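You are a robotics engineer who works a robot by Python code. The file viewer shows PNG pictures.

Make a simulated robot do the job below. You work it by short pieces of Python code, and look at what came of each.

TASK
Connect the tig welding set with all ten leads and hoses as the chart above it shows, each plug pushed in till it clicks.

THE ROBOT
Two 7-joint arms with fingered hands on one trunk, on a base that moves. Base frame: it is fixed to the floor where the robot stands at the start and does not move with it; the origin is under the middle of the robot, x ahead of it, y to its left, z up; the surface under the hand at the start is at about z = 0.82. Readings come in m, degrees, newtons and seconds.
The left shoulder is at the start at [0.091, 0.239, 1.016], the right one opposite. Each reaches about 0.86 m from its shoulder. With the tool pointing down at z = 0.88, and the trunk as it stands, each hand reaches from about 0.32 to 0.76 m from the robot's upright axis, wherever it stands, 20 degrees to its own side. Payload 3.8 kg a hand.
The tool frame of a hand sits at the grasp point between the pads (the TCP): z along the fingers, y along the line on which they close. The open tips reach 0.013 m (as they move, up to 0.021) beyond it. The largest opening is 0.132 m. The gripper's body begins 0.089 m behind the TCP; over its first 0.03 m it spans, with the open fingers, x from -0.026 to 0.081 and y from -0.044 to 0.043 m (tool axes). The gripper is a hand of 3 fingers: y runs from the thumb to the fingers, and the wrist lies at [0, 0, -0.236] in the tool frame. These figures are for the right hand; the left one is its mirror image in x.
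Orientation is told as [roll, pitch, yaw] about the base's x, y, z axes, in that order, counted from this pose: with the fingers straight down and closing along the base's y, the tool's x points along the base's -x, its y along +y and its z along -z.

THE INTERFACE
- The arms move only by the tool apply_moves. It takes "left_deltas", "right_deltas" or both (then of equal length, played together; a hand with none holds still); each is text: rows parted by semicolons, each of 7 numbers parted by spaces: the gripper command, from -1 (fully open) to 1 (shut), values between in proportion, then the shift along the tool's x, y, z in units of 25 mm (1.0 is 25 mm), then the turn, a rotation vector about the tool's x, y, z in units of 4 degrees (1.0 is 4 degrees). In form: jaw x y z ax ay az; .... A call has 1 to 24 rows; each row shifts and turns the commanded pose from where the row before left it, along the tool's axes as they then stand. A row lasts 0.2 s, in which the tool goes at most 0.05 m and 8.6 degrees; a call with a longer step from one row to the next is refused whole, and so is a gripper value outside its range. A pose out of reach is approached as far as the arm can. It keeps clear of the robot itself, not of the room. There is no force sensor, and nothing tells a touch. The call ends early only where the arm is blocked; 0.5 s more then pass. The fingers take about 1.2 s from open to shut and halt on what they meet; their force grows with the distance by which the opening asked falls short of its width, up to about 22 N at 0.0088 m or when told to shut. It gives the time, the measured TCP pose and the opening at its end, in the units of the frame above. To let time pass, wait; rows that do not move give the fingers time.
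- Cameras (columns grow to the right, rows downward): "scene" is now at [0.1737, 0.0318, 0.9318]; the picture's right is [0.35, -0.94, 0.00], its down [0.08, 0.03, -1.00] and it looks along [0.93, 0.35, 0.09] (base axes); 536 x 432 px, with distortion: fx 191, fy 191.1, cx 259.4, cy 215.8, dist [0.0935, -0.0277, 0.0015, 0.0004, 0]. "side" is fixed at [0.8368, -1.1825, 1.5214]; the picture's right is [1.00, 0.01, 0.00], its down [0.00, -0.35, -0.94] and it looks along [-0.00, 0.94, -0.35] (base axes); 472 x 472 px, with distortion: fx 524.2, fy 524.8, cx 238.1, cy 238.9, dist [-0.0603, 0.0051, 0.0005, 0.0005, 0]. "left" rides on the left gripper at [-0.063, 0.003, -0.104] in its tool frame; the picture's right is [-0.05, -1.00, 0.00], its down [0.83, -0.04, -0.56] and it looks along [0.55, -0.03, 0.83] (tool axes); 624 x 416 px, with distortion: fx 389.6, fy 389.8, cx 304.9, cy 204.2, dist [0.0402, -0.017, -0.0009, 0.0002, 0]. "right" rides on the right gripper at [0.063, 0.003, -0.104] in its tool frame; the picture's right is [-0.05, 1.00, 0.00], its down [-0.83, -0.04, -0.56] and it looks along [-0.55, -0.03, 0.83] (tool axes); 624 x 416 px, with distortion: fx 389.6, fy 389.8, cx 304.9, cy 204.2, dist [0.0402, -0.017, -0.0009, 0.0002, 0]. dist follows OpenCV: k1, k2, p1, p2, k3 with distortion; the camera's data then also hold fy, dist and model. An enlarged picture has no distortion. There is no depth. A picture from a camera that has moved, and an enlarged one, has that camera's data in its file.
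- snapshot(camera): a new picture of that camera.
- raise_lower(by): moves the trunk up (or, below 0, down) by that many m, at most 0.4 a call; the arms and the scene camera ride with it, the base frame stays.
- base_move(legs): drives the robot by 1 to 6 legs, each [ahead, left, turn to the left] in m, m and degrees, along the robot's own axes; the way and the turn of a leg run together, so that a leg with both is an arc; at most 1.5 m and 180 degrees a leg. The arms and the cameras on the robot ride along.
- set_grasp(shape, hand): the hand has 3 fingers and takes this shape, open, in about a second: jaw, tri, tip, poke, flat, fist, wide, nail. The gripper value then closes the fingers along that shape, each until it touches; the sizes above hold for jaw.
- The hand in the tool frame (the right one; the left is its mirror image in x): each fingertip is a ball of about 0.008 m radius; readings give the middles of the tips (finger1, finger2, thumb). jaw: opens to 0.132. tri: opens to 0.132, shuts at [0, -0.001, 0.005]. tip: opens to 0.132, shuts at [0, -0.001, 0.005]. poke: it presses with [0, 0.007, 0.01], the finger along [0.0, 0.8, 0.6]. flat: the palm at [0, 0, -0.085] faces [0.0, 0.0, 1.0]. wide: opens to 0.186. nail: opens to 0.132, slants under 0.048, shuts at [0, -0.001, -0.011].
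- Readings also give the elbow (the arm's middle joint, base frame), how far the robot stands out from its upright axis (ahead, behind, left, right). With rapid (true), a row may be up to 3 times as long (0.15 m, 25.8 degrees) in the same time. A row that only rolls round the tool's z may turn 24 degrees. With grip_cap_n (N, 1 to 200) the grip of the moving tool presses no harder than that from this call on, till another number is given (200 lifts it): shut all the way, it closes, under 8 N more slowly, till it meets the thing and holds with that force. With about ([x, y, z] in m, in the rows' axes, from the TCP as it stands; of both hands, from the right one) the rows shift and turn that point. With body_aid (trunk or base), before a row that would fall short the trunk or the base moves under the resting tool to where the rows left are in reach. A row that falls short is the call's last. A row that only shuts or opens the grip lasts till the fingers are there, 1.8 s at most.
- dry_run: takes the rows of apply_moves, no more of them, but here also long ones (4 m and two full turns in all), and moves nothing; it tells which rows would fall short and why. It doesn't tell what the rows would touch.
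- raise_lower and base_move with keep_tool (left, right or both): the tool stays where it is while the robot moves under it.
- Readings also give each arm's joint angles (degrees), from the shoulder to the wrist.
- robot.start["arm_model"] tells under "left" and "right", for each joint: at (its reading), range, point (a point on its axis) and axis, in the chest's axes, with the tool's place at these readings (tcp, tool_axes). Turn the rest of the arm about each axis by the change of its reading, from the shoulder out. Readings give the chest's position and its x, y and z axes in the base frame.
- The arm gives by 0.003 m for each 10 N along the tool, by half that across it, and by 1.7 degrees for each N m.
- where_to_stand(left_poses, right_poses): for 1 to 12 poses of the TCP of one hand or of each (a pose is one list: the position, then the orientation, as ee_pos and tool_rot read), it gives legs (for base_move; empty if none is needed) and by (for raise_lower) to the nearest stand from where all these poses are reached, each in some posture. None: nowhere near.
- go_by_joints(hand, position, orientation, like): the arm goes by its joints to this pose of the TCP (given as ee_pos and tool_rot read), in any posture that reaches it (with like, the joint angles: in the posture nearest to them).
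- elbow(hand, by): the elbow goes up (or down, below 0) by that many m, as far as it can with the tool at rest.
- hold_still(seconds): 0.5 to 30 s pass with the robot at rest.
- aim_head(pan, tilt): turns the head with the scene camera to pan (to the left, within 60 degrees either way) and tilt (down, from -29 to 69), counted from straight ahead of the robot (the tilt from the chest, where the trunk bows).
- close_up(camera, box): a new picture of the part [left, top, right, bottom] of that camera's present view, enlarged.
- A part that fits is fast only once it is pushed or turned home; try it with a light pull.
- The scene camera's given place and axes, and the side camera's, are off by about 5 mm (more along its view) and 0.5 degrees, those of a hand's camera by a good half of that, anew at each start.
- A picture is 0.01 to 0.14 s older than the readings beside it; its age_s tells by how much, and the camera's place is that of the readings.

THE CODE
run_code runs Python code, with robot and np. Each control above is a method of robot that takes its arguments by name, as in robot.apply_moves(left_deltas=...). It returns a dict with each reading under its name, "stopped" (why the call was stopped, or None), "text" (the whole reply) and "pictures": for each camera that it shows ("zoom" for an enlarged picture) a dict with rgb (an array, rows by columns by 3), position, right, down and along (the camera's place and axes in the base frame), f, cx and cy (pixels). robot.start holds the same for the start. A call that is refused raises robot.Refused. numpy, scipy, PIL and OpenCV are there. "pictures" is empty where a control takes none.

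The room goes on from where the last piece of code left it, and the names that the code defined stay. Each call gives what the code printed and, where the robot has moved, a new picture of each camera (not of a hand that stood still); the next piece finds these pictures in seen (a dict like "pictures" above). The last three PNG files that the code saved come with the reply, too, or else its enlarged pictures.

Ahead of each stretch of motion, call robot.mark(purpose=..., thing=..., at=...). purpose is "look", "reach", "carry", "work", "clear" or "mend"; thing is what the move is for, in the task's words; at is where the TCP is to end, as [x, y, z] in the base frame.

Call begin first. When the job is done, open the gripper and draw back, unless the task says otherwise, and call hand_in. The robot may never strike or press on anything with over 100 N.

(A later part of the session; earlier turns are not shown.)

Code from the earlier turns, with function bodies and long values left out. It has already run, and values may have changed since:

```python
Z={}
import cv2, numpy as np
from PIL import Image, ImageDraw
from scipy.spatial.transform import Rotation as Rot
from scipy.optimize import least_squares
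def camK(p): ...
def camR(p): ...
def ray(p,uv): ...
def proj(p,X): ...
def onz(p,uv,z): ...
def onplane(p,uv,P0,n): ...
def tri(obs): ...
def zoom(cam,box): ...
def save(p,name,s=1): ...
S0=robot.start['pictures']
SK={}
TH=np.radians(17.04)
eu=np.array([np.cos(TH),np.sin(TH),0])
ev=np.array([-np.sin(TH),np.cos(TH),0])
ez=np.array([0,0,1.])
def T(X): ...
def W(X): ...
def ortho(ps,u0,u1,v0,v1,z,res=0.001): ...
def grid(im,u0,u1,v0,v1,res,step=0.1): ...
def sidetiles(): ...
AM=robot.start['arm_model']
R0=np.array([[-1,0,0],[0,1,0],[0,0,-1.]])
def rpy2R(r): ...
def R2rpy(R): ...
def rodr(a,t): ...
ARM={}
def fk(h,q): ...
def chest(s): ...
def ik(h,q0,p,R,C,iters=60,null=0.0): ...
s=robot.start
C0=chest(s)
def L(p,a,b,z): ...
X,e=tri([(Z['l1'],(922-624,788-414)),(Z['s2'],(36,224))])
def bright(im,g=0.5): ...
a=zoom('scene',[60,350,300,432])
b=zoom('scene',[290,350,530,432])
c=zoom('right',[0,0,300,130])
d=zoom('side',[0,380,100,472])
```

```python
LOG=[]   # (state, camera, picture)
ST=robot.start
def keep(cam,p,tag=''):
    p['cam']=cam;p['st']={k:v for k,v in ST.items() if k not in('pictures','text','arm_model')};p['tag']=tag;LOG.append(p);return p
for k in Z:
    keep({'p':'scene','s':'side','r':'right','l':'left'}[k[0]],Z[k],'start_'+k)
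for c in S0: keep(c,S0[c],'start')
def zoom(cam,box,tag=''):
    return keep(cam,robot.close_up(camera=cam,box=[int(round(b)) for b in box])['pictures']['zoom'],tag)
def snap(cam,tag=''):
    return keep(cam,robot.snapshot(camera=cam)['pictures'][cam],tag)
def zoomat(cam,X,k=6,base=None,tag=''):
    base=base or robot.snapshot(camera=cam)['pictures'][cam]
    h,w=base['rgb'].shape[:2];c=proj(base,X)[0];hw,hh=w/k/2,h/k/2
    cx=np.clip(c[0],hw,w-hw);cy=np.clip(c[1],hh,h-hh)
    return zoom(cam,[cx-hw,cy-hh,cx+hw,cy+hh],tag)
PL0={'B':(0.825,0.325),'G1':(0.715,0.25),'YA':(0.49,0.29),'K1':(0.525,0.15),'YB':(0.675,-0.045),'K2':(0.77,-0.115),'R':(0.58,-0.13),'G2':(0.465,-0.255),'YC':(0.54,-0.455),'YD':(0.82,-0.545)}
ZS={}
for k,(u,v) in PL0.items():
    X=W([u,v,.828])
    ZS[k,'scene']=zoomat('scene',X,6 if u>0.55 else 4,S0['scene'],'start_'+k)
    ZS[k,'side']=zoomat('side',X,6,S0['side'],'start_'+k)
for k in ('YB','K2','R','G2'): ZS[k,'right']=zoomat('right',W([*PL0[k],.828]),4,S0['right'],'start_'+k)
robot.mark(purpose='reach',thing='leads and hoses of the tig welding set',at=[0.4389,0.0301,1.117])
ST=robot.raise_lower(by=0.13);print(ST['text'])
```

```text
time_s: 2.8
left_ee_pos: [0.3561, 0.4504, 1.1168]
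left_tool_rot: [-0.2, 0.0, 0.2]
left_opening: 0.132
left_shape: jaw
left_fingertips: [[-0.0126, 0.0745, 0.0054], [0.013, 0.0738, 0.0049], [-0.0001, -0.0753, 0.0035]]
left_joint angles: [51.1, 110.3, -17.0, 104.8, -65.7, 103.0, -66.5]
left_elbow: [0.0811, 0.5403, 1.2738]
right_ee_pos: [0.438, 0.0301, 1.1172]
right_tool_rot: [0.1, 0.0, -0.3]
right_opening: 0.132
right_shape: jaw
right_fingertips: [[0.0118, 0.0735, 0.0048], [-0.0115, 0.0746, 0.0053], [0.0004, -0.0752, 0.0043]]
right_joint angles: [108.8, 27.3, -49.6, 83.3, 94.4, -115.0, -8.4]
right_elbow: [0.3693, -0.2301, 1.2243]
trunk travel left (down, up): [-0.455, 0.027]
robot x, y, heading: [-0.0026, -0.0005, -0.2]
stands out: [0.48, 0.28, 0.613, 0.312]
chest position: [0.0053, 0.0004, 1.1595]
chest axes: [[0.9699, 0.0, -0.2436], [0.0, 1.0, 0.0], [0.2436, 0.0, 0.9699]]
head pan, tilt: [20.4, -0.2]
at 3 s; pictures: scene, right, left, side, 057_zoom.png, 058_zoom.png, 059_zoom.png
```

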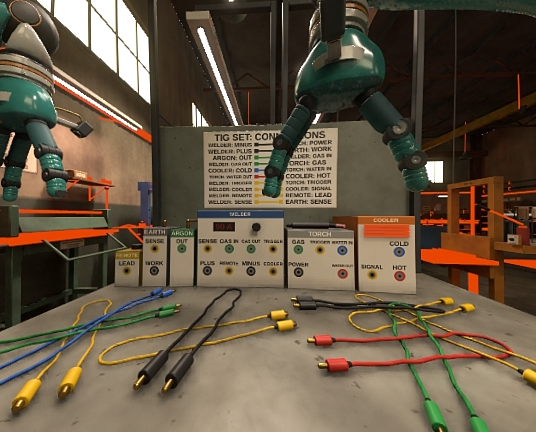

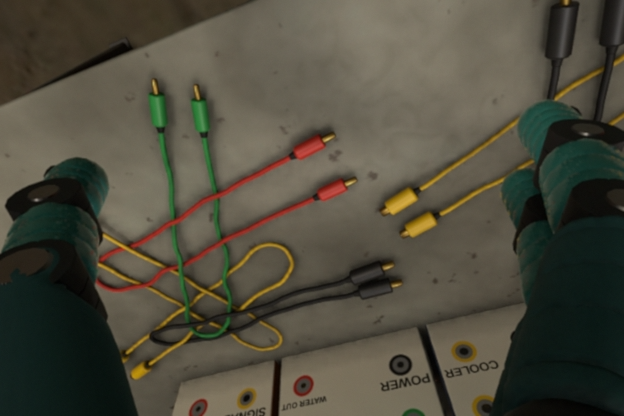

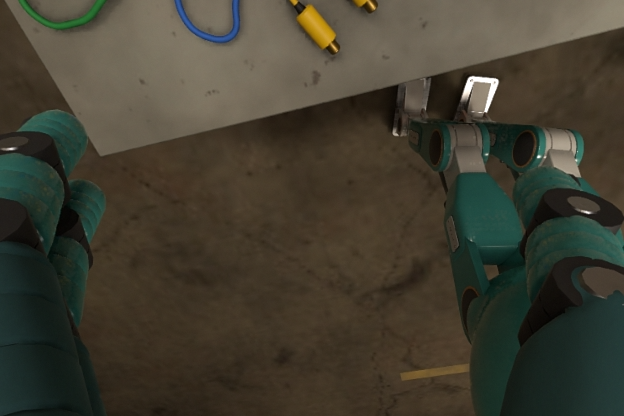

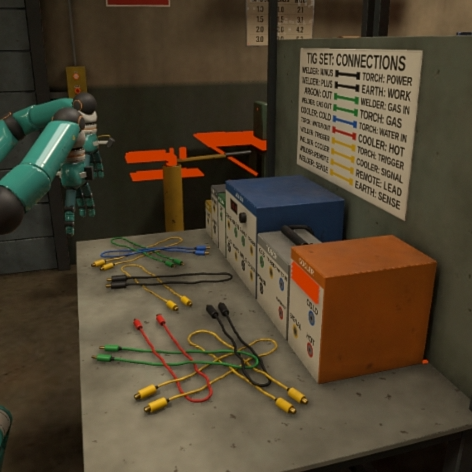

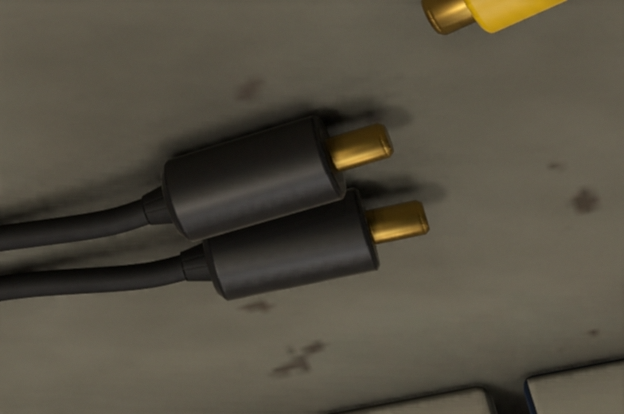

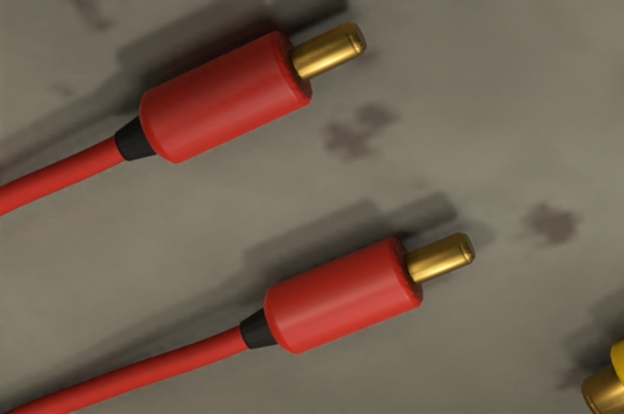

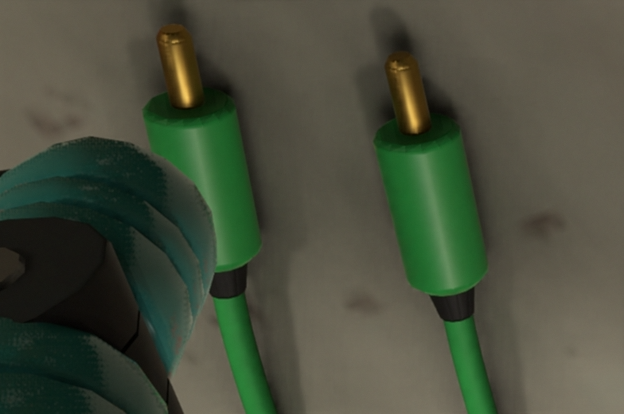

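```python
S1={c:keep(c,seen[c],'raised') for c in seen if c in('scene','right','left','side')}
for k,(u,v) in PL0.items():
    X=W([u,v,.828])
    ZS[k,'scene1']=zoomat('scene',X,6 if u>0.55 else 5,S1['scene'],'raised_'+k)
for k in ('YB','K2','R','G2','K1'): ZS[k,'right1']=zoomat('right',W([*PL0[k],.828]),5,S1['right'],'raised_'+k)
ZS['YA','left1']=zoomat('left',W([*PL0['YA'],.828]),4,S1['left'],'raised_YA')
for v in (0.45,0.25,0.05,-0.17,-0.38): zoomat('scene',W([0.897,v,.92]),6,S1['scene'],'raised_sock')
for v in (-0.42,-0.3,-0.15,-0.035): zoomat('right',W([0.897,v,.88]),4,S1['right'],'raised_sock')
def tiny(): Image.new('RGB',(8,8)).save('t.png')
tiny()
for y in (0.1,0.13,0.16):
    print('left knee',onplane(S1['left'],(465,125),[0,y,0],np.array([0,1,0])),'right knee',onplane(S1['left'],(562,130),[0,-y,0],np.array([0,1,0])),onplane(S1['side'],(13,425),[0,-y,0],np.array([0,1,0])))
C1=chest(ST)
def chestat(u0,v0,hd=0):
    Rz=Rot.from_euler('z',TH+np.radians(hd)).as_matrix()
    return W([u0,v0,0])+Rz@np.array([0.008,0,1.1595]),Rz@Rot.from_euler('y',14.1,degrees=True).as_matrix()
def toolR(h,yaw,tilt):
    # pin direction yaw (deg, table frame); hand leans back from the pin by tilt
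    a=W([np.cos(np.radians(yaw)),np.sin(np.radians(yaw)),0]);t=np.radians(tilt)
    z=-ez*np.cos(t)+a*np.sin(t);f=a*np.cos(t)+ez*np.sin(t)
    x=-f if h=='right' else f
    return np.array([x,np.cross(z,x),z]).T
rs=np.random.RandomState(0)
def sols(h,p,R,C,n=8):
    out=[]
    for i in range(n):
        rg=ARM[h]['rng'];q0=rg[:,0]+(rg[:,1]-rg[:,0])*(0.15+0.7*rs.rand(7))
        q,e,pts=ik(h,q0,p,R,C,null=0.3)
        if e<1e-3: out.append((min((q-rg[:,0]).min(),(rg[:,1]-q).min()),q,pts))
    return sorted(out,key=lambda a:-a[0])
import time;t0=time.time()
C=chestat(0.22,0)
for h,v in (('right',-0.458),('right',-0.126),('right',0.046),('left',0.503),('left',0.126)):
    for m,q,pts in sols(h,W([0.875,v,0.88]),toolR(h,0,20),C)[:4]: print(h,v,round(m),q.round(),T(pts[3]).round(2))
print(time.time()-t0)
```

```text
left knee [0.1183 0.1    0.4437] right knee [ 0.1185 -0.1     0.4502] [ 0.2441 -0.1     0.5966]
left knee [0.1438 0.13   0.5095] right knee [ 0.1023 -0.13    0.4085] [ 0.2606 -0.13    0.6222]
left knee [0.1693 0.16   0.5752] right knee [ 0.086  -0.16    0.3669] [ 0.277  -0.16    0.6478]
right -0.458 51 [ 92.  69. -96.  58. -73.  52.  97.] [ 0.51 -0.46  1.19]
right -0.458 43 [ 68.  62. -42.  57.  73. -72. -83.] [ 0.5  -0.46  1.1 ]
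right -0.458 39 [ 65.  59. -32.  57.  66. -76. -85.] [ 0.5  -0.46  1.08]
right -0.458 37 [ 95.  14. 101.  58. 118.  77.  35.] [ 0.59 -0.24  1.11]
right -0.126 35 [ 82.  37. -57.  71.  59. -80. -41.] [ 0.57 -0.33  1.09]
right -0.126 34 [ 82.  37. -56.  71.  58. -81. -42.] [ 0.57 -0.33  1.09]
right -0.126 34 [ 82.  37. -56.  71.  58. -81. -42.] [ 0.57 -0.33  1.09]
right -0.126 33 [  84.   38.  -59.   71. -120.   79.  139.] [ 0.57 -0.33  1.1 ]
right 0.046 33 [ 94.  10. -61.  44.  56. -78. -38.] [ 0.58 -0.16  1.11]
right 0.046 29 [ 88.   6. -42.  44.  38. -84. -44.] [ 0.57 -0.15  1.08]
right 0.046 2 [ 87. -21.  34.  43. 144.  84. 107.] [ 0.52 -0.06  1.06]
left 0.503 46 [ 81.  67. -74.  48.  98. -60. -92.] [0.5  0.46 1.15]
left 0.503 46 [ 90.  68. -94.  48. -68.  54.  86.] [0.51 0.46 1.18]
left 0.503 46 [ 92.  68. -99.  48. -64.  52.  85.] [0.51 0.46 1.18]
left 0.503 42 [  68.   60.  -37.   48. -109.   73.   87.] [0.5  0.46 1.1 ]
left 0.126 49 [104.  42. -98.  72.  86. -58. -34.] [0.58 0.32 1.2 ]
left 0.126 49 [104.  42. -98.  72.  86. -58. -34.] [0.58 0.32 1.2 ]
left 0.126 47 [ 94.  42. -80.  72.  74. -68. -36.] [0.58 0.33 1.15]
left 0.126 46 [ 93.  41. -77.  72.  73. -69. -36.] [0.58 0.33 1.15]
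1.3852415084838867
at 3 s; pictures: t.png
```

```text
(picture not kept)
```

```python
from scipy.ndimage import map_coordinates, gaussian_filter
def pj(p,X):
    K,d=camK(p);Y=(np.asarray(X,float)-np.array(p['position']))@camR(p)
    x=Y[...,0]/Y[...,2];y=Y[...,1]/Y[...,2];r2=x*x+y*y;k=1+d[0]*r2+d[1]*r2*r2
    return np.stack([(x*k+2*d[2]*x*y+d[3]*(r2+2*x*x))*K[0,0]+K[0,2],(y*k+d[2]*(r2+2*y*y)+2*d[3]*x*y)*K[1,1]+K[1,2]],-1)
def samp(p,uv):
    im=p['rgb'];sh=uv.shape[:-1];c=[uv[...,1].ravel(),uv[...,0].ravel()]
    return np.stack([map_coordinates(im[...,i].astype(np.float32),c,order=1,cval=np.nan) for i in range(3)],-1).reshape(sh+(3,))
def patch(p,X,e1,e2,half,res):
    g=np.arange(-half,half+res/2,res);A,Bb=np.meshgrid(g,g)
    return samp(p,pj(p,X+A[...,None]*e1+Bb[...,None]*e2))
SCOL={k:('y' if k in('R_LEAD','E_SENSE','W_SENSE','W_TRIG','W_REMOTE','W_COOLER','T_TRIG','C_SIGNAL') else 'k' if k in('E_WORK','W_PLUS','W_MINUS','T_POWER') else 'b' if k in('T_WIN','C_COLD') else 'r' if k in('T_WOUT','C_HOT') else 'g') for k in SK}
def ringness(c,col):
    c=np.nan_to_num(c);r,g,b=c[...,0],c[...,1],c[...,2];s=r+g+b+20
    if col=='y': return ((r+g)/2-b)/s
    if col=='g': return (g-(r+b)/2)/s
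    if col=='r': return (r-(g+b)/2)/s
    if col=='b': return (b-r)/s
    return -np.log(s)/4
RO,RI=0.0162,0.0113
def findsock(p,k,X,search=0.012,ro=None):
    res=0.0004;half=search+0.021
    pa=patch(p,X,-ev,-ez,half,res)
    if np.isnan(pa[pa.shape[0]//2,pa.shape[1]//2,0]): return None
    f=ringness(pa,SCOL[k]).astype(np.float32);f[np.isnan(pa[...,0])]=np.median(f)
    g=np.arange(-0.02,0.02+res/2,res);rr=np.hypot(*np.meshgrid(g,g))
    t=((rr>RI)&(rr<RO)).astype(np.float32);o=(((rr>RO)&(rr<0.0195))|((rr<RI)&(rr>0.008))).astype(np.float32)
    m=cv2.matchTemplate(f,t/t.sum()-o/o.sum(),cv2.TM_CCORR);iy,ix=np.unravel_index(m.argmax(),m.shape)
    c=np.array([ix,iy])*res+0.02-half
    an=np.linspace(0,2*np.pi,72,endpoint=False);D=np.stack([np.cos(an),np.sin(an)],1)
    for it in range(2):
        pts=[];rad=[]
        for R_,sg in((RO,-1),(RI,1)):
            r=R_+np.arange(-0.002,0.00201,0.0001)
            Q=c+D[:,None,:]*r[None,:,None];col=samp(p,pj(p,X-Q[...,:1]*ev-Q[...,1:]*ez))
            fr=gaussian_filter(ringness(col,SCOL[k]),(0,2.0));gr=sg*np.gradient(fr,axis=1);st=sg*(fr[:,-1]-fr[:,0])
            j=gr.argmax(1);ok=(j>2)&(j<len(r)-3)&~np.isnan(col).any((1,2))
            if ok.sum()<5: continue
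            ok&=st>0.5*np.percentile(st[ok],70)
            for i in np.where(ok)[0]:
                w=np.clip(gr[i]-0.4*gr[i].max(),0,None);pts.append(c+D[i]*(w@r)/w.sum());rad.append(sg>0)
        if len(pts)<25: return None
        pts=np.array(pts);rad=np.array(rad)
        s=least_squares(lambda x:np.r_[np.linalg.norm(pts-x[:2],axis=1)-np.where(rad,x[3],x[2]),0.5*(x[2]-RO),0.5*(x[3]-RI)],[*c,RO,RI],loss='cauchy',f_scale=0.0002);c=s.x[:2]
    inl=np.abs(s.fun[:-2])<0.0004
    Xc=X-c[0]*ev-c[1]*ez
    return dict(uv=pj(p,Xc),X=Xc,n=int(inl.sum()),r=s.x[2:],rms=s.fun[:-2][inl].std())
OBS=[]
for i,p in enumerate(LOG):
    if 'dist' in p or p['tag'] not in('start_pa','start_pb','start_pc','start_pd','start_sa','start_sb','raised_sock'): continue
    for k in SK:
        uv=pj(p,SK[k]);h,w=p['rgb'].shape[:2]
        if not(15<uv[0]<w-15 and 15<uv[1]<h-15): continue
        r=findsock(p,k,SK[k])
        if r and r['n']>60:
            OBS.append((i,k,r['uv']));print(i,p['cam'],k,T(r['X']-SK[k])*1000,r['n'],r['r']*1000)
o=[ortho([p for p in LOG if p['cam']==c and p['tag'].startswith(t)],0.38,0.9,-0.6,0.6,0.818) for c,t in(('right','raised'),('scene','raised'))]
save(np.vstack([grid(a,0.38,0.9,-0.6,0.6,0.001) for a in o]),'a.png')
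```

```text
3 scene R_LEAD [0.     2.1638 3.7439] 144 [16.5147 11.5325]
3 scene E_SENSE [-0.      1.9837  3.8585] 144 [16.5077 11.5462]
3 scene E_WORK [0.     2.0026 3.9246] 144 [16.4892 11.7935]
3 scene A_OUT [0.     1.4412 3.5292] 144 [16.4088 11.845 ]
4 scene W_SENSE [-0.      1.4236  3.3394] 144 [16.6344 11.6877]
4 scene W_GASIN [0.     1.3572 3.3629] 144 [16.4448 11.8969]
4 scene W_GASOUT [0.     1.2801 3.2468] 144 [16.4453 11.8935]
4 scene W_TRIG [0.     1.4198 2.8755] 144 [16.6065 11.6143]
4 scene W_PLUS [-0.      1.5165  3.5403] 144 [16.5932 11.8955]
4 scene W_REMOTE [0.     1.4291 3.3407] 144 [16.5738 11.5764]
4 scene W_MINUS [-0.      1.2142  2.9301] 144 [16.5632 11.8098]
4 scene W_COOLER [-0.      1.2227  2.549 ] 144 [16.6061 11.5686]
5 scene T_GAS [-0.      1.0576  2.4139] 144 [16.4929 11.8027]
5 scene T_TRIG [0.     1.0297 2.0415] 144 [16.6279 11.5657]
5 scene T_WIN [-0.      0.8262  1.7101] 144 [16.5015 11.7757]
5 scene T_POWER [-0.      1.0414  2.2986] 144 [16.5978 11.7661]
5 scene T_WOUT [-0.      0.9781  1.4401] 144 [16.5623 11.7794]
6 scene T_WIN [-0.      0.8283  1.6776] 144 [16.4988 11.7549]
6 scene T_WOUT [0.     1.0006 1.4096] 144 [16.5563 11.7825]
6 scene C_COLD [0.     0.6711 0.9599] 144 [16.4859 11.8389]
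6 scene C_SIGNAL [-0.      0.7694  1.2557] 144 [16.7048 11.5914]
6 scene C_HOT [0.     0.749  0.7773] 144 [16.6193 11.7928]
7 side E_WORK [ 0.     -3.4782 -2.8298] 83 [15.9772 11.8629]
7 side A_OUT [-0.     -3.5912 -3.1392] 73 [15.7719 11.7011]
7 side W_SENSE [ 0.     -2.8567 -3.0877] 66 [16.1743 11.1402]
7 side W_GASIN [ 0.     -2.9256 -2.4371] 86 [15.813  11.8469]
7 side W_GASOUT [-0.     -2.7598 -2.0782] 98 [15.8492 11.7985]
7 side W_TRIG [ 0.     -2.0095 -2.1172] 81 [16.2039 11.2109]
7 side W_PLUS [ 0.     -0.8588 -3.246 ] 96 [15.9828 11.9898]
7 side W_REMOTE [-0.      0.0612 -3.3825] 71 [16.2045 11.0561]
7 side W_MINUS [ 0.     -0.4434 -3.0764] 110 [15.8733 11.8805]
7 side W_COOLER [ 0.      0.0503 -3.0449] 81 [16.2338 11.1052]
7 side T_GAS [ 0.     -0.9853 -2.2392] 131 [15.8705 11.7151]
7 side T_TRIG [ 0.     -0.5957 -2.2072] 104 [16.2056 11.2664]
8 side W_GASOUT [-0.     -2.5176 -2.0335] 74 [15.7839 11.7605]
8 side W_PLUS [ 0.     -0.5924 -3.2786] 91 [15.8488 11.9002]
8 side W_MINUS [ 0.     -0.261  -2.9868] 94 [15.8891 11.8563]
8 side W_COOLER [-0.     -0.0244 -2.8479] 64 [16.1469 10.7704]
8 side T_GAS [-0.     -0.8296 -2.2479] 95 [15.762 11.684]
8 side T_TRIG [-0.     -0.2925 -2.1893] 74 [16.1214 11.0501]
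8 side T_WIN [ 0.      0.4925 -2.3604] 107 [15.7927 11.5878]
8 side T_POWER [-0.      0.7362 -2.6267] 112 [15.8064 11.9544]
8 side T_WOUT [-0.      0.4861 -2.0776] 117 [15.8476 11.7556]
8 side C_COLD [-0.      0.3519 -1.4577] 137 [15.7764 11.6651]
8 side C_SIGNAL [ 0.      0.4258 -1.4176] 91 [16.2533 11.1811]
8 side C_HOT [ 0.      0.0448 -0.9247] 136 [15.9052 11.7843]
61 scene R_LEAD [-0.      2.3683  1.0997] 144 [16.4993 11.5382]
61 scene E_SENSE [0.     2.13   1.3066] 144 [16.4999 11.542 ]
61 scene E_WORK [0.     2.2258 1.3168] 144 [16.4831 11.82  ]
61 scene A_OUT [0.     1.6409 0.853 ] 144 [16.4007 11.8262]
62 scene E_SENSE [0.     2.1721 1.3431] 115 [16.5002 11.5352]
62 scene E_WORK [-0.      2.2755  1.3519] 114 [16.4699 11.8155]
62 scene A_OUT [-0.      1.725   0.8945] 144 [16.3979 11.8275]
62 scene W_SENSE [-0.      1.6276  0.614 ] 144 [16.6199 11.7139]
62 scene W_GASIN [-0.      1.5857  0.634 ] 144 [16.444  11.8989]
62 scene W_PLUS [0.     1.7883 0.6502] 144 [16.5956 11.9122]
62 scene W_REMOTE [0.     1.6575 0.4036] 144 [16.5728 11.5929]
63 scene W_GASIN [0.     1.5656 0.7082] 144 [16.4339 11.8977]
63 scene W_GASOUT [0.     1.5066 0.6113] 144 [16.4384 11.8938]
63 scene W_TRIG [-0.      1.6422  0.2178] 144 [16.5686 11.6396]
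63 scene W_REMOTE [-0.      1.6473  0.5426] 144 [16.5644 11.5879]
63 scene W_MINUS [-0.      1.4462  0.144 ] 144 [16.5293 11.8236]
63 scene W_COOLER [-0.      1.41   -0.2402] 144 [16.5769 11.5852]
64 scene W_TRIG [0.     1.574  0.1122] 144 [16.5822 11.6436]
64 scene W_COOLER [-0.      1.349  -0.3972] 144 [16.584  11.5879]
64 scene T_GAS [-0.      1.3952 -0.3421] 144 [16.4668 11.7814]
64 scene T_TRIG [ 0.      1.3991 -0.7123] 144 [16.5947 11.5801]
64 scene T_WIN [ 0.      1.2389 -1.1017] 144 [16.4832 11.7596]
64 scene T_POWER [ 0.      1.3249 -0.5255] 144 [16.5718 11.7803]
64 scene T_WOUT [ 0.      1.2934 -1.3227] 144 [16.5458 11.7791]
65 scene T_WIN [ 0.      1.1417 -1.1462] 144 [16.5059 11.7655]
65 scene T_WOUT [-0.      1.1931 -1.4415] 144 [16.5587 11.792 ]
65 scene C_COLD [-0.      0.7742 -1.7819] 144 [16.507 11.846]
65 scene C_SIGNAL [-0.      0.8378 -1.5583] 144 [16.7006 11.6262]
65 scene C_HOT [ 0.      0.6899 -1.9768] 144 [16.623 11.804]
66 right C_SIGNAL [ 0.      4.8676 -3.979 ] 144 [16.3601 11.6573]
66 right C_HOT [-0.      5.9541 -3.9365] 110 [16.1745 11.7505]
67 right T_WOUT [-0.      4.1065 -4.3383] 144 [16.3033 11.7778]
67 right C_SIGNAL [-0.      4.8128 -4.0089] 144 [16.3618 11.6513]
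68 right T_POWER [-0.      3.218  -4.3343] 144 [16.4247 11.8008]
69 right W_COOLER [-0.      2.9859 -4.5742] 144 [16.4863 11.7006]
69 right T_POWER [ 0.      3.2308 -4.2993] 144 [16.4233 11.7992]
at 3 s; pictures: a.png
```

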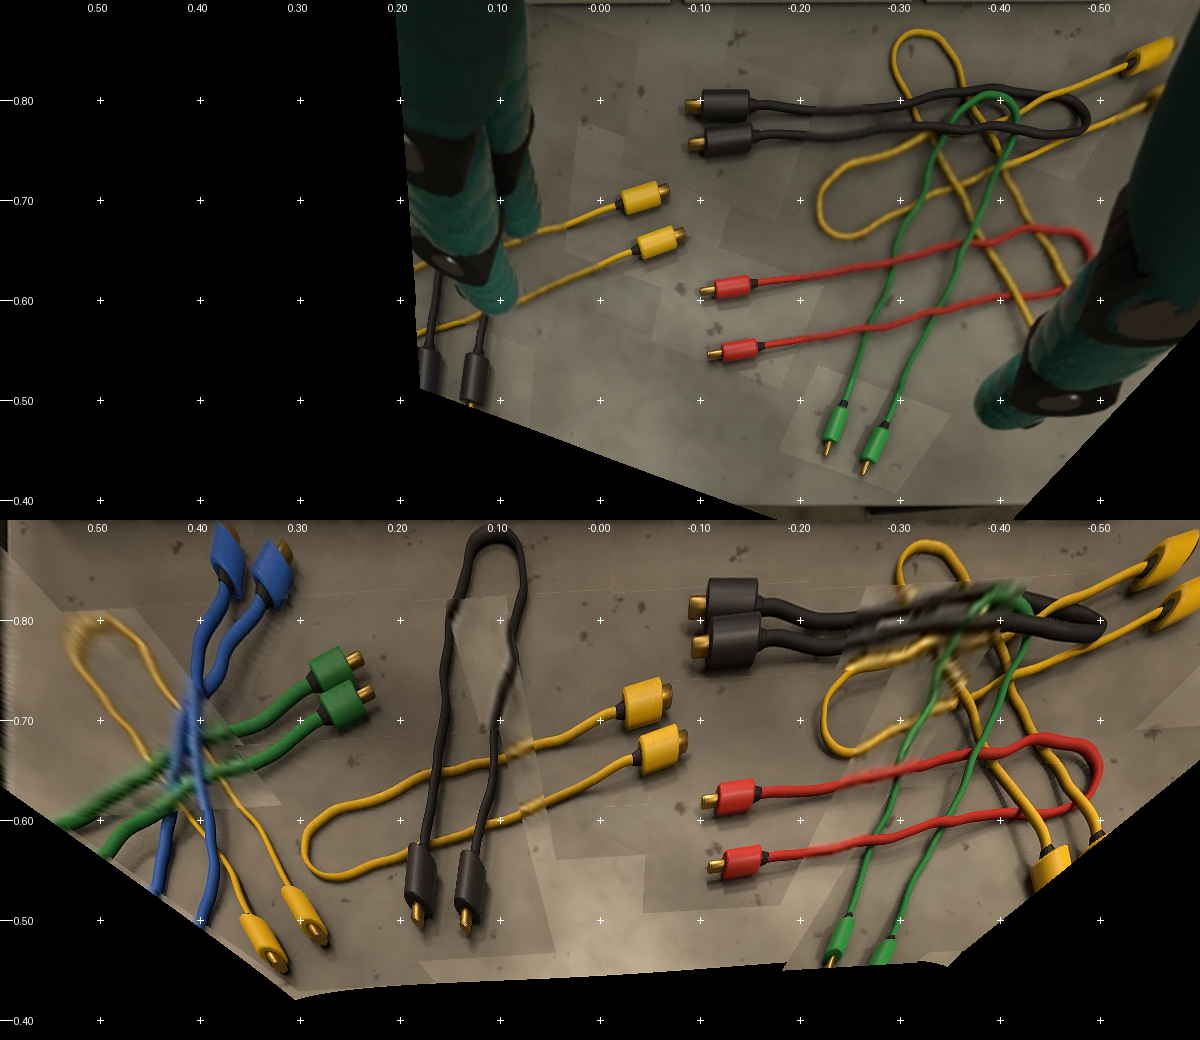

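```python
ZT=0.818
CAL={c:np.zeros(6) for c in('scene','side','left','right')}
def corr(p,x=None,dx=None):
    x=CAL[p['cam']] if x is None else x
    if dx is not None: x=x+dx
    R=camR(p);q=dict(p);R2=R@Rot.from_rotvec(x[3:]).as_matrix()
    q['position']=np.array(p['position'])+R@x[:3];q['right'],q['down'],q['along']=R2.T;return q
def blobs(p,z):
    h,w=p['rgb'].shape[:2]
    cs=[]
    for uv in [(a,b) for a in np.linspace(0,w-1,5) for b in np.linspace(0,h-1,5)]:
        o,v=ray(p,uv)
        if v[2]<-0.05: cs.append(T(o+v*(z-o[2])/v[2]))
    if len(cs)<3: return []
    cs=np.array(cs);u0,v0=np.maximum(cs.min(0)[:2],[0.398,-0.68]);u1,v1=np.minimum(cs.max(0)[:2],[0.89,0.55])
    if u1-u0<0.03 or v1-v0<0.03: return []
    res=0.0006;im=ortho([p],u0,u1,v0,v1,z,res).astype(np.float32);g=np.log(im.sum(2)+10)
    sat=(im.max(2)-im.min(2))/(im.max(2)+5)
    d=gaussian_filter(g,9)-gaussian_filter(g,3);out=[]
    mx=(d==cv2.dilate(d,np.ones((21,21))))&(d>0.04)
    yy,xx=np.mgrid[-24:25,-24:25];rr=np.hypot(yy,xx);ring=(rr>17)&(rr<24)
    for y,x in zip(*np.where(mx)):
        if y<24 or x<24 or y>=g.shape[0]-24 or x>=g.shape[1]-24: continue
        G=g[y-24:y+25,x-24:x+25];S=sat[y-24:y+25,x-24:x+25]
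        if G[rr<24].min()<3.5 or S[rr<24].max()>0.42: continue
        A=np.c_[np.ones(ring.sum()),xx[ring],yy[ring]];co=np.linalg.lstsq(A,G[ring],rcond=None)[0]
        D=co[0]+co[1]*xx+co[2]*yy-gaussian_filter(G,1.2)
        if np.abs(D[ring]).max()>0.25*D[rr<6].max()+0.02 or D[rr<17].max()>0.8: continue
        wt=np.clip(D-0.3*D[rr<17].max(),0,None)*(rr<17)
        cy=y+(wt*yy).sum()/wt.sum();cx=x+(wt*xx).sum()/wt.sum()
        X=W([u1-cy*res,v1-cx*res,z]);out.append((X,pj(p,X),D[rr<17].max(),(wt>0).sum()))
    return out
STN=[];SOBS=[]
def addstains(i,tol=0.009):
    for X,uv,dm,ar in blobs(corr(LOG[i]),ZT):
        ds=[np.linalg.norm(X[:2]-s[:2]) for s in STN]
        if ds and min(ds)<tol: j=int(np.argmin(ds))
        else: STN.append(X);j=len(STN)-1
        SOBS.append((i,j,uv))
for c in('right','left','scene'):
    for i,p in enumerate(LOG):
        if p['cam']==c and (c!='scene' or 'dist' not in p) and 'sock' not in p['tag'] and not p['tag'].startswith('start_p'): addstains(i,0.009 if c!='scene' else 0.016)
def skey(p): return (p['cam'],)+tuple(np.round(p['position'],4))+tuple(np.round(p['along'],4)) if p['cam']!='side' else ('side',)
HI=[k for k in SK if SK[k][2]>0.92];KS=list(SK)
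def BA(verbose=True):
    global ZT,SKW,DX,PN
    cnt={}
    for i,j,uv in SOBS: cnt.setdefault(j,set()).add(skey(LOG[i]))
    js=[j for j in cnt if len(cnt[j])>1];so=[o for o in SOBS if o[1] in js]
    keys=sorted({skey(LOG[o[0]]) for o in OBS+so}-{('side',)});cams=list(CAL)
    n0=24+5+20;n1=n0+2*len(js)
    x0=np.r_[np.concatenate([CAL[c] for c in cams]),ZT,0.897,0,0.879,0.96,[T(SK[k])[1] for k in KS],np.array([STN[j][:2] for j in js]).ravel(),np.zeros(6*len(keys))]
    def socks(x): return {k:W([x[25]+x[26]*x[29+n],x[29+n],x[28] if k in HI else x[27]]) for n,k in enumerate(KS)}
    allo=OBS+so;ids=sorted({o[0] for o in allo});nrm={}
    for n,(i,k,uv) in enumerate(allo):
        o,v=ray(LOG[i],uv);y=v@camR(LOG[i]);nrm[n]=y[:2]/y[2]
    NR=np.array([nrm[n] for n in range(len(allo))]);II=np.array([ids.index(o[0]) for o in allo])
    R_=np.array([camR(LOG[i]) for i in ids]);P_=np.array([LOG[i]['position'] for i in ids]);ci=np.array([cams.index(LOG[i]['cam']) for i in ids]);ki=np.array([keys.index(skey(LOG[i])) if LOG[i]['cam']!='side' else -1 for i in ids])
    sig=np.array([(0.0005 if LOG[o[0]]['cam']=='side' else 0.00015) if n<len(OBS) else 0.0005 for n,o in enumerate(allo)])
    pi_=np.array([KS.index(o[1]) for o in OBS]+[20+js.index(o[1]) for o in so])
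    pr=np.concatenate([np.r_[.004,.004,.006,[.007]*3]*(1 if c in('scene','side') else .6) for c in cams])
    def f(x):
        sk=socks(x);PT=np.vstack([[sk[k] for k in KS],np.c_[x[n0:n1].reshape(-1,2),np.full(len(js),x[24])]])
        d=x[:24].reshape(4,6)[ci]+np.vstack([x[n1:].reshape(-1,6),np.zeros(6)])[ki]
        R2=R_@Rot.from_rotvec(d[:,3:]).as_matrix();P2=P_+np.einsum('nij,nj->ni',R_,d[:,:3])
        Y=np.einsum('ni,nij->nj',PT[pi_]-P2[II],R2[II])
        e=(Y[:,:2]-NR*Y[:,2:])/sig[:,None];r=np.linalg.norm(e,axis=1,keepdims=True)+1e-9
        e=e/r*np.sqrt(4*np.log1p(r*r/4))
        return np.r_[e.ravel(),x[:24]/pr,(x[n1:].reshape(-1,6)/np.r_[[.0005]*3,[.0018]*3]).ravel()]
    s=least_squares(f,x0,x_scale=0.001);x=s.x;sd_=np.sqrt(np.diag(np.linalg.pinv(s.jac.T@s.jac)))
    for n,c in enumerate(cams):
        CAL[c]=x[6*n:6*n+6]
        if verbose: print(c,(CAL[c][:3]*1000).round(1),np.degrees(CAL[c][3:]).round(2),'+-',(sd_[6*n:6*n+3]*1000).round(1))
    ZT=x[24];SKW=socks(x);DX={k:x[n1+6*n:n1+6*n+6] for n,k in enumerate(keys)}
    for n,j in enumerate(js): STN[j]=np.r_[x[n0+2*n:n0+2*n+2],ZT]
    e=np.linalg.norm(s.fun[:2*len(allo)].reshape(-1,2),axis=1)
    print('table,u,slope,lo,hi',x[24:29],'+-',sd_[24:29],'stains',len(js),len(so),'res',np.median(e[:len(OBS)]).round(2),np.percentile(e[len(OBS):],[50,80]).round(2))
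BA();tiny()
for k in KS: print(k,T(SKW[k]))
```

```text
scene [ 3.5 -0.2  2.9] [-0.19 -0.24 -0.03] +- [1.8 2.  2.1]
side [-0.1  1.2  1.6] [ 0.15 -0.13  0.19] +- [3.2 2.4 4.8]
left [-0.3  0.2  2.1] [ 0.01 -0.05 -0.01] +- [2.  1.9 2.6]
right [ 0.7  0.6 -2.5] [ 0.03 -0.1   0.14] +- [1.7 1.8 2. ]
table,u,slope,lo,hi [ 0.8197  0.8937 -0.0015  0.8796  0.9598] +- [0.0021 0.0025 0.0025 0.002  0.002 ] stains 16 57 res 0.36 [0.33 0.61]
R_LEAD [0.8929 0.5011 0.8796]
E_SENSE [0.8931 0.4011 0.9598]
E_WORK [0.8931 0.4011 0.8796]
A_OUT [0.8932 0.301  0.9598]
W_SENSE [0.8934 0.2062 0.9598]
W_GASIN [0.8935 0.1261 0.9598]
W_GASOUT [0.8936 0.0461 0.9598]
W_TRIG [ 0.8937 -0.0339  0.9598]
W_PLUS [0.8934 0.2062 0.8796]
W_REMOTE [0.8935 0.1261 0.8796]
W_MINUS [0.8936 0.0461 0.8796]
W_COOLER [ 0.8937 -0.0339  0.8796]
T_GAS [ 0.8939 -0.1239  0.9598]
T_TRIG [ 0.894  -0.1989  0.9598]
T_WIN [ 0.8941 -0.2739  0.9598]
T_POWER [ 0.8939 -0.1239  0.8796]
T_WOUT [ 0.8941 -0.2739  0.8796]
C_COLD [ 0.8944 -0.4539  0.9598]
C_SIGNAL [ 0.8942 -0.3689  0.8796]
C_HOT [ 0.8944 -0.4538  0.8796]
at 3 s; pictures: t.png
```

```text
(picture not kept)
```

```python
DIM={'h':dict(r=.009,L=.034,rp=.0035,Lp=.018),'y':dict(r=.011,L=.038,rp=.006,Lp=.012),'k':dict(r=.013,L=.046,rp=.005,Lp=.018)}
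def typ(col): return col if col in 'yk' else 'h'
def C(p): return corr(p,dx=DX.get(skey(p)))
def pfeat(c,col):
    c=np.nan_to_num(c);r,g,b=c[...,0],c[...,1],c[...,2];s=r+g+b+25
    if col=='y': return np.clip((np.minimum(r,g*1.25)-b)/s*1.0,0.12,0.5)
    if col=='p': return np.clip((r-b)/s,0.08,0.32)*1.5
    if col=='g': return np.clip((g-np.maximum(r,b))/s,0,0.25)*1.5
    if col=='r': return np.clip((r-np.maximum(g,b))/s,0.04,0.4)
    if col=='b': return np.clip((b-np.maximum(r,g*0.9))/s,0,0.25)*1.5
    return np.clip((b+2-np.maximum(r*0.9,g*0.93))/s,-0.05,0.03)*3-np.log(s)/6
def frame(a):
    e1=np.cross(ez,a);e1/=np.linalg.norm(e1);return e1,np.cross(a,e1)
def rings(d):
    c=0.0015
    body=[(0,d['r']-c),(-c,d['r']),(-d['L']+c,d['r']),(-d['L'],d['r']-c)]
    c=0.0012
    pin=[(0,d['rp']),(d['Lp']-c,d['rp']),(d['Lp'],d['rp']-c)]
    tail=[(-d['L'],0.0065),(-d['L']-0.012,0.0045)]
    return body,pin,tail
AN=np.linspace(0,2*np.pi,48,endpoint=False)
def mpts(F,a,rg):
    e1,e2=frame(a);rg=np.array(rg)
    return (F+rg[:,0,None,None]*a+rg[:,1,None,None]*(np.cos(AN)[None,:,None]*e1+np.sin(AN)[None,:,None]*e2)).reshape(-1,3)
def hulls(p,F,a,d):
    out=[]
    for rg in rings(d):
        uv=pj(p,mpts(F,a,rg));ix=cv2.convexHull(uv.astype(np.float32),returnPoints=False)[:,0];out.append((uv,ix))
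    return out
def edgeobs(p,F,a,col,d,rng):
    Hs=hulls(p,F,a,d);sc_=p['f']/((F-p['position'])@camR(p)[:,2]);obs=[]
    polys=[uv[ix].astype(np.float32) for uv,ix in Hs]
    for part in (0,1):
        uv,ix=Hs[part];P=uv[ix];Q=np.roll(P,-1,0);ln=np.linalg.norm(Q-P,axis=1);cum=np.r_[0,np.cumsum(ln)]
        ss=np.arange(0,cum[-1],0.0012*sc_);k=np.searchsorted(cum,ss,'right')-1;t=(ss-cum[k])/ln[k]
        pt=P[k]+(Q-P)[k]*t[:,None];n=((Q-P)[k]/ln[k,None])[:,::-1]*[1,-1];n*=np.sign(((pt-P.mean(0))*n).sum(1))[:,None]
        ok=np.array([all(cv2.pointPolygonTest(polys[o],(float(x),float(y)),True)<-0.001*sc_ for o in range(3) if o!=part) for x,y in pt])
        r=np.linspace(-rng-0.0008,rng+0.0008,41)*sc_
        cs=samp(p,pt[:,None,:]+n[:,None,:]*r[None,:,None]);f=pfeat(cs,'p' if part else col)
        sg=max(0.00025*sc_,0.8)/(r[1]-r[0]);f=gaussian_filter(f,(0,sg),mode='nearest');g=-np.gradient(f,axis=1)
        j=g.argmax(1);ok&=(j>2)&(j<38)&~np.isnan(cs).any((1,2))
        for i in np.where(ok)[0]:
            m=int(3*sg)+2;lo,hi=max(0,j[i]-m),min(40,j[i]+m)
            if f[i,lo]-f[i,hi]<(0.08 if (part or col!='k') else 0.06): continue
            w=np.clip(g[i,lo:hi+1]-0.5*g[i,j[i]],0,None);off=w@r[lo:hi+1]/w.sum()
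            obs.append((part,ix[k[i]],np.roll(ix,-1)[k[i]],t[i],*n[i],*(pt[i]+n[i]*off),sc_))
    return np.array(obs).reshape(-1,9)
def axis(yaw,pit): return W([np.cos(yaw)*np.cos(pit),np.sin(yaw)*np.cos(pit),np.sin(pit)])
def fitplug(ps,F,a,col,table=True,dims=False,rngs=(.006,.004,.002,.0012,.001),prior=(0.02,0.02,0.02,0.5,0.3),wts=None):
    d=dict(DIM[typ(col)]);aT=T(a);x=np.r_[T(F),np.arctan2(aT[1],aT[0]),np.arcsin(aT[2]),d['r'],d['L'],d['rp'],d['Lp']];x0=x.copy()
    sg=np.r_[prior,[0.005 if dims else 1e-6]*4];wts=wts or [1]*len(ps)
    if table: x[2]=x0[2]=ZT+d['r'];x[4]=x0[4]=0;sg[2]=0.002 if dims else 0.0004;sg[4]=0.02
    def un(x): return W(x[:3]),axis(x[3],x[4]),dict(r=x[5],L=x[6],rp=x[7],Lp=x[8])
    for rng in rngs:
        F,a,d=un(x);EO=[edgeobs(p,F,a,col,d,rng) for p in ps]
        def f(x,raw=False):
            F,a,d=un(x);rg=rings(d);M=[mpts(F,a,rg[0]),mpts(F,a,rg[1])];M=np.vstack(M);out=[]
            for p,o,wt in zip(ps,EO,wts):
                if not len(o): out.append(np.zeros(0));continue
                off=(o[:,0]*4*48).astype(int);X=M[off+o[:,1].astype(int)]*(1-o[:,3:4])+M[off+o[:,2].astype(int)]*o[:,3:4]
                e=((pj(p,X)-o[:,6:8])*o[:,4:6]).sum(1)/o[:,8]
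                if raw: out.append(e);continue
                c=max(rng/4,0.0003);out.append(wt*np.sign(e)*np.sqrt(np.log1p((e/c)**2))*0.5)
            return out if raw else np.concatenate(out+[(x-x0)/sg])
        s=least_squares(f,x,x_scale=np.r_[[.001]*3,.03,.03,[.001]*4],max_nfev=25);x=s.x
    F,a,d=un(x);e=f(x,True)
    return dict(F=F,a=a,d=d,col=col,x=x,n=[int((np.abs(k)<0.0005).sum()) for k in e],sd=np.sqrt(np.diag(np.linalg.pinv(s.jac.T@s.jac)))[:5])
def overlay(p,fits,crop=None,size=400,extra=()):
    if crop is None: crop=0.05
    Xc=np.mean([f['F']-f['a']*0.012 for f in fits],0);c=pj(p,Xc);sc_=p['f']/((Xc-p['position'])@camR(p)[:,2]);k=size/(2*crop*sc_)
    M=np.array([[k,0,size/2-k*c[0]],[0,k,size/2-k*c[1]]]);im=bright(cv2.warpAffine(p['rgb'],M,(size,size),flags=cv2.INTER_CUBIC),0.75).copy()
    for f in fits:
        for uv,ix in hulls(p,f['F'],f['a'],f['d'])[:2]:
            cv2.polylines(im,[((uv[ix]*k+M[:,2])*16).astype(np.int32)],True,(255,0,255),1,cv2.LINE_AA,4)
    for X in extra:
        cv2.polylines(im,[((pj(p,np.atleast_2d(X))*k+M[:,2])*16).astype(np.int32)],True,(0,255,255),1,cv2.LINE_AA,4)
    return im
def show(ims,name='a.png',cols=4):
    h=max(i.shape[0] for i in ims);w=max(i.shape[1] for i in ims);cols=min(cols,len(ims));rows=-(-len(ims)//cols)
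    out=np.zeros((rows*h,cols*w,3),np.uint8)
    for n,i in enumerate(ims): out[n//cols*h:n//cols*h+i.shape[0],n%cols*w:n%cols*w+i.shape[1]]=i
    save(out,name)
def guess(u,v,yaw,col): return W([u,v,ZT+DIM[typ(col)]['r']]),axis(np.radians(yaw),0)
G={'Ra':(0.545,-0.125,100,'r'),'Rb':(0.607,-0.118,100,'r'),'K2a':(0.752,-0.103,95,'k'),'K2b':(0.787,-0.10,90,'k'),'YBa':(0.658,-0.073,-72,'y'),'YBb':(0.702,-0.058,-73,'y'),'G2a':(0.460,-0.229,160,'g'),'G2b':(0.442,-0.266,155,'g')}
FT={};ims=[];t0=time.time()
for k,(u,v,yaw,col) in G.items():
    ps=[C(ZS[k[:-1],c]) for c in('right','right1','scene','scene1')]
    f=fitplug(ps,*guess(u,v,yaw,col),col,dims=True);FT[k]=f
    print(k,f['x'][:3],np.degrees(f['x'][3:5]).round(1),(f['x'][5:]*1000).round(1),f['n'])
for k in('R','K2','YB','G2'):
    for c in('right','right1','scene','scene1'): ims.append(overlay(C(ZS[k,c]),[FT[k+'a'],FT[k+'b']],size=320))
show(ims);print(time.time()-t0)
```

```text
Ra [ 0.5436 -0.1209  0.8282] [99.4 -0.3] [ 8.3 33.8  3.7 14.5] [84, 85, 69, 84]
Rb [ 0.6056 -0.1143  0.8281] [98.6 -0.1] [ 8.4 33.6  3.7 14.7] [83, 82, 72, 87]
K2a [ 0.7449 -0.1041  0.8328] [95.5 -2.1] [12.5 44.5  4.5 15. ] [54, 33, 51, 47]
K2b [ 0.7831 -0.1024  0.831 ] [90.9 -0.1] [10.1 44.5  4.4 16.3] [79, 80, 63, 75]
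YBa [ 0.6568 -0.0747  0.8294] [-70.   -0.5] [ 9.4 35.8  5.3 10.6] [90, 90, 59, 81]
YBb [ 0.6997 -0.0596  0.8294] [-72.8  -0.2] [ 9.4 35.7  5.3 10.6] [91, 91, 43, 78]
G2a [ 0.4558 -0.2266  0.8278] [159.6  -0.4] [ 7.8 32.6  2.8 14.4] [77, 82, 53, 68]
G2b [ 0.4365 -0.2638  0.8277] [154.5  -0.4] [ 7.8 32.7  2.8 14.6] [61, 82, 57, 31]
11.265296697616577
at 3 s; pictures: a.png
```

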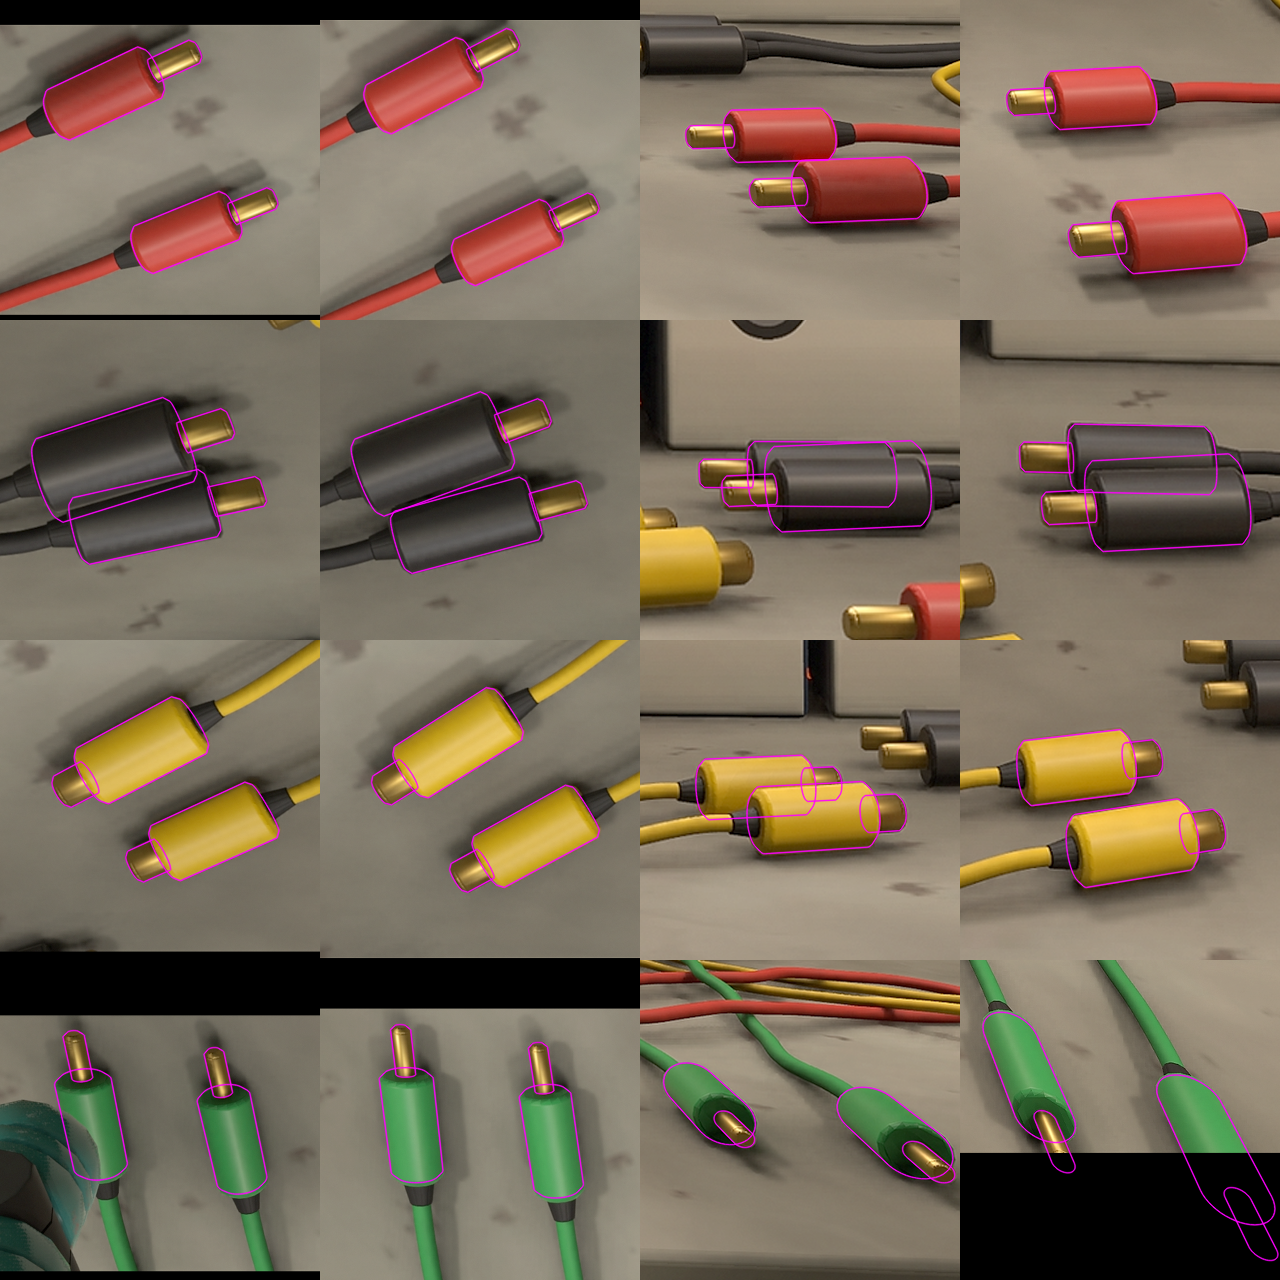

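```python
DIM={'g':dict(r=.008,L=.034,rp=.00275,Lp=.014),'r':dict(r=.0085,L=.034,rp=.0036,Lp=.0143),'b':dict(r=.0085,L=.034,rp=.0036,Lp=.0143),'y':dict(r=.0095,L=.036,rp=.00525,Lp=.0104),'k':dict(r=.0105,L=.044,rp=.0045,Lp=.015)}
def typ(col): return col
G2_={'Ba':(0.845,0.300,-15,'b'),'Bb':(0.858,0.345,-8,'b'),'G1a':(0.703,0.228,-65,'g'),'G1b':(0.735,0.238,-62,'g'),'YAa':(0.478,0.275,-150,'y'),'YAb':(0.452,0.308,-155,'y'),'K1a':(0.498,0.128,178,'k'),'K1b':(0.503,0.174,180,'k'),'YCa':(0.518,-0.437,-160,'y'),'YCb':(0.532,-0.483,-163,'y'),'YDa':(0.805,-0.570,-67,'y'),'YDb':(0.84,-0.548,-68,'y')}
ims=[]
for k,(u,v,yaw,col) in G2_.items():
    ps=[C(ZS[k[:-1],c]) for c in('scene','scene1','side')]
    f=fitplug(ps,*guess(u,v,yaw,col),col,rngs=(.009,.006,.004,.002,.0012,.001));FT[k]=f
    print(k,f['x'][:3],np.degrees(f['x'][3:5]).round(1),f['n'])
for k in('B','G1','YA','K1','YC','YD'):
    for c in('scene','scene1','side'): ims.append(overlay(C(ZS[k,c]),[FT[k+'a'],FT[k+'b']],size=220))
show(ims,cols=6)
def toolR(h,yaw,tilt,roll=0):
    # roll>0: the wrist leans to the left of the pin's direction
    a=W([np.cos(np.radians(yaw)),np.sin(np.radians(yaw)),0]);t=np.radians(tilt)
    z=-ez*np.cos(t)+a*np.sin(t);f=a*np.cos(t)+ez*np.sin(t)
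    x=-f if h=='right' else f
    return Rot.from_rotvec(-a*np.radians(roll)).as_matrix()@np.array([x,np.cross(z,x),z]).T
def best(h,p,R,Cc):
    s=sols(h,p,R,Cc,5)
    return (round(s[0][0]),round(s[0][1][3]),round(s[0][1][1])) if s else None
for u0,v0 in((0.25,-0.2),(0.25,-0.25)):
    Cc=chestat(u0,v0);print('stand',u0,v0)
    for h,k,roll in(('left','C_COLD',45),('left','C_COLD',60),('left','T_WIN',30),('right','W_COOLER',-25),('right','W_COOLER',-35),('right','C_HOT',0),('left','T_POWER',0)):
        print(' ',h,k,roll,best(h,SKW[k]-eu*0.02,toolR(h,0,15,roll),Cc))
    for h,k in(('left','Ba'),('left','Bb'),('left','K2a'),('right','Ra'),('right','YDa'),('right','YDb')):
        f=FT[k];print(' ',h,k,best(h,f['F']-f['a']*0.02,toolR(h,np.degrees(f['x'][3]),15),Cc))
```

```text
Ba [0.8311 0.3029 0.8284] [-27.1  -0.5] [68, 64, 56]
Bb [0.8462 0.3508 0.8281] [-6.9 -0.3] [35, 53, 57]
G1a [0.703  0.2279 0.8278] [-60.7  -0.7] [58, 66, 62]
G1b [0.7347 0.2385 0.8276] [-60.9  -0.1] [45, 56, 51]
YAa [0.4779 0.2687 0.8295] [-149.    -0.1] [60, 81, 71]
YAb [0.4517 0.3079 0.8292] [-150.2    0.1] [62, 92, 43]
K1a [0.4934 0.1233 0.8306] [171.9  -1.1] [41, 76, 61]
K1b [0.499  0.1692 0.8306] [173.4  -1.7] [58, 71, 67]
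YCa [ 0.5137 -0.4402  0.8295] [-159.7   -3. ] [15, 50, 60]
YCb [ 0.5285 -0.4878  0.8293] [-160.9   -0.7] [0, 1, 69]
YDa [ 0.8027 -0.5746  0.829 ] [-64.8  -0.5] [55, 59, 70]
YDb [ 0.8377 -0.5532  0.8292] [-64.5  -3.6] [48, 56, 71]
stand 0.25 -0.2
  left C_COLD 45 (26, 35, 3)
  left C_COLD 60 (25, 44, 2)
  left T_WIN 30 (39, 68, 22)
  right W_COOLER -25 (31, 42, 8)
  right W_COOLER -35 (39, 50, 16)
  right C_HOT 0 (42, 79, 57)
  left T_POWER 0 (49, 71, 37)
  left Ba (59, 63, 78)
  left Bb (38, 55, 64)
  left K2a (33, 80, 31)
  right Ra (25, 119, 30)
  right YDa (36, 89, 66)
  right YDb (43, 80, 60)
stand 0.25 -0.25
  left C_COLD 45 (39, 52, 16)
  left C_COLD 60 (39, 57, 20)
  left T_WIN 30 (52, 74, 37)
  right W_COOLER -25 None
  right W_COOLER -35 (25, 32, 2)
  right C_HOT 0 (50, 79, 53)
  left T_POWER 0 (47, 76, 44)
  left Ba (41, 49, 70)
  left Bb (36, 38, 71)
  left K2a (31, 86, 39)
  right Ra (33, 111, 22)
  right YDa (40, 90, 62)
  right YDb (8, 80, -15)
at 3 s; pictures: a.png
```

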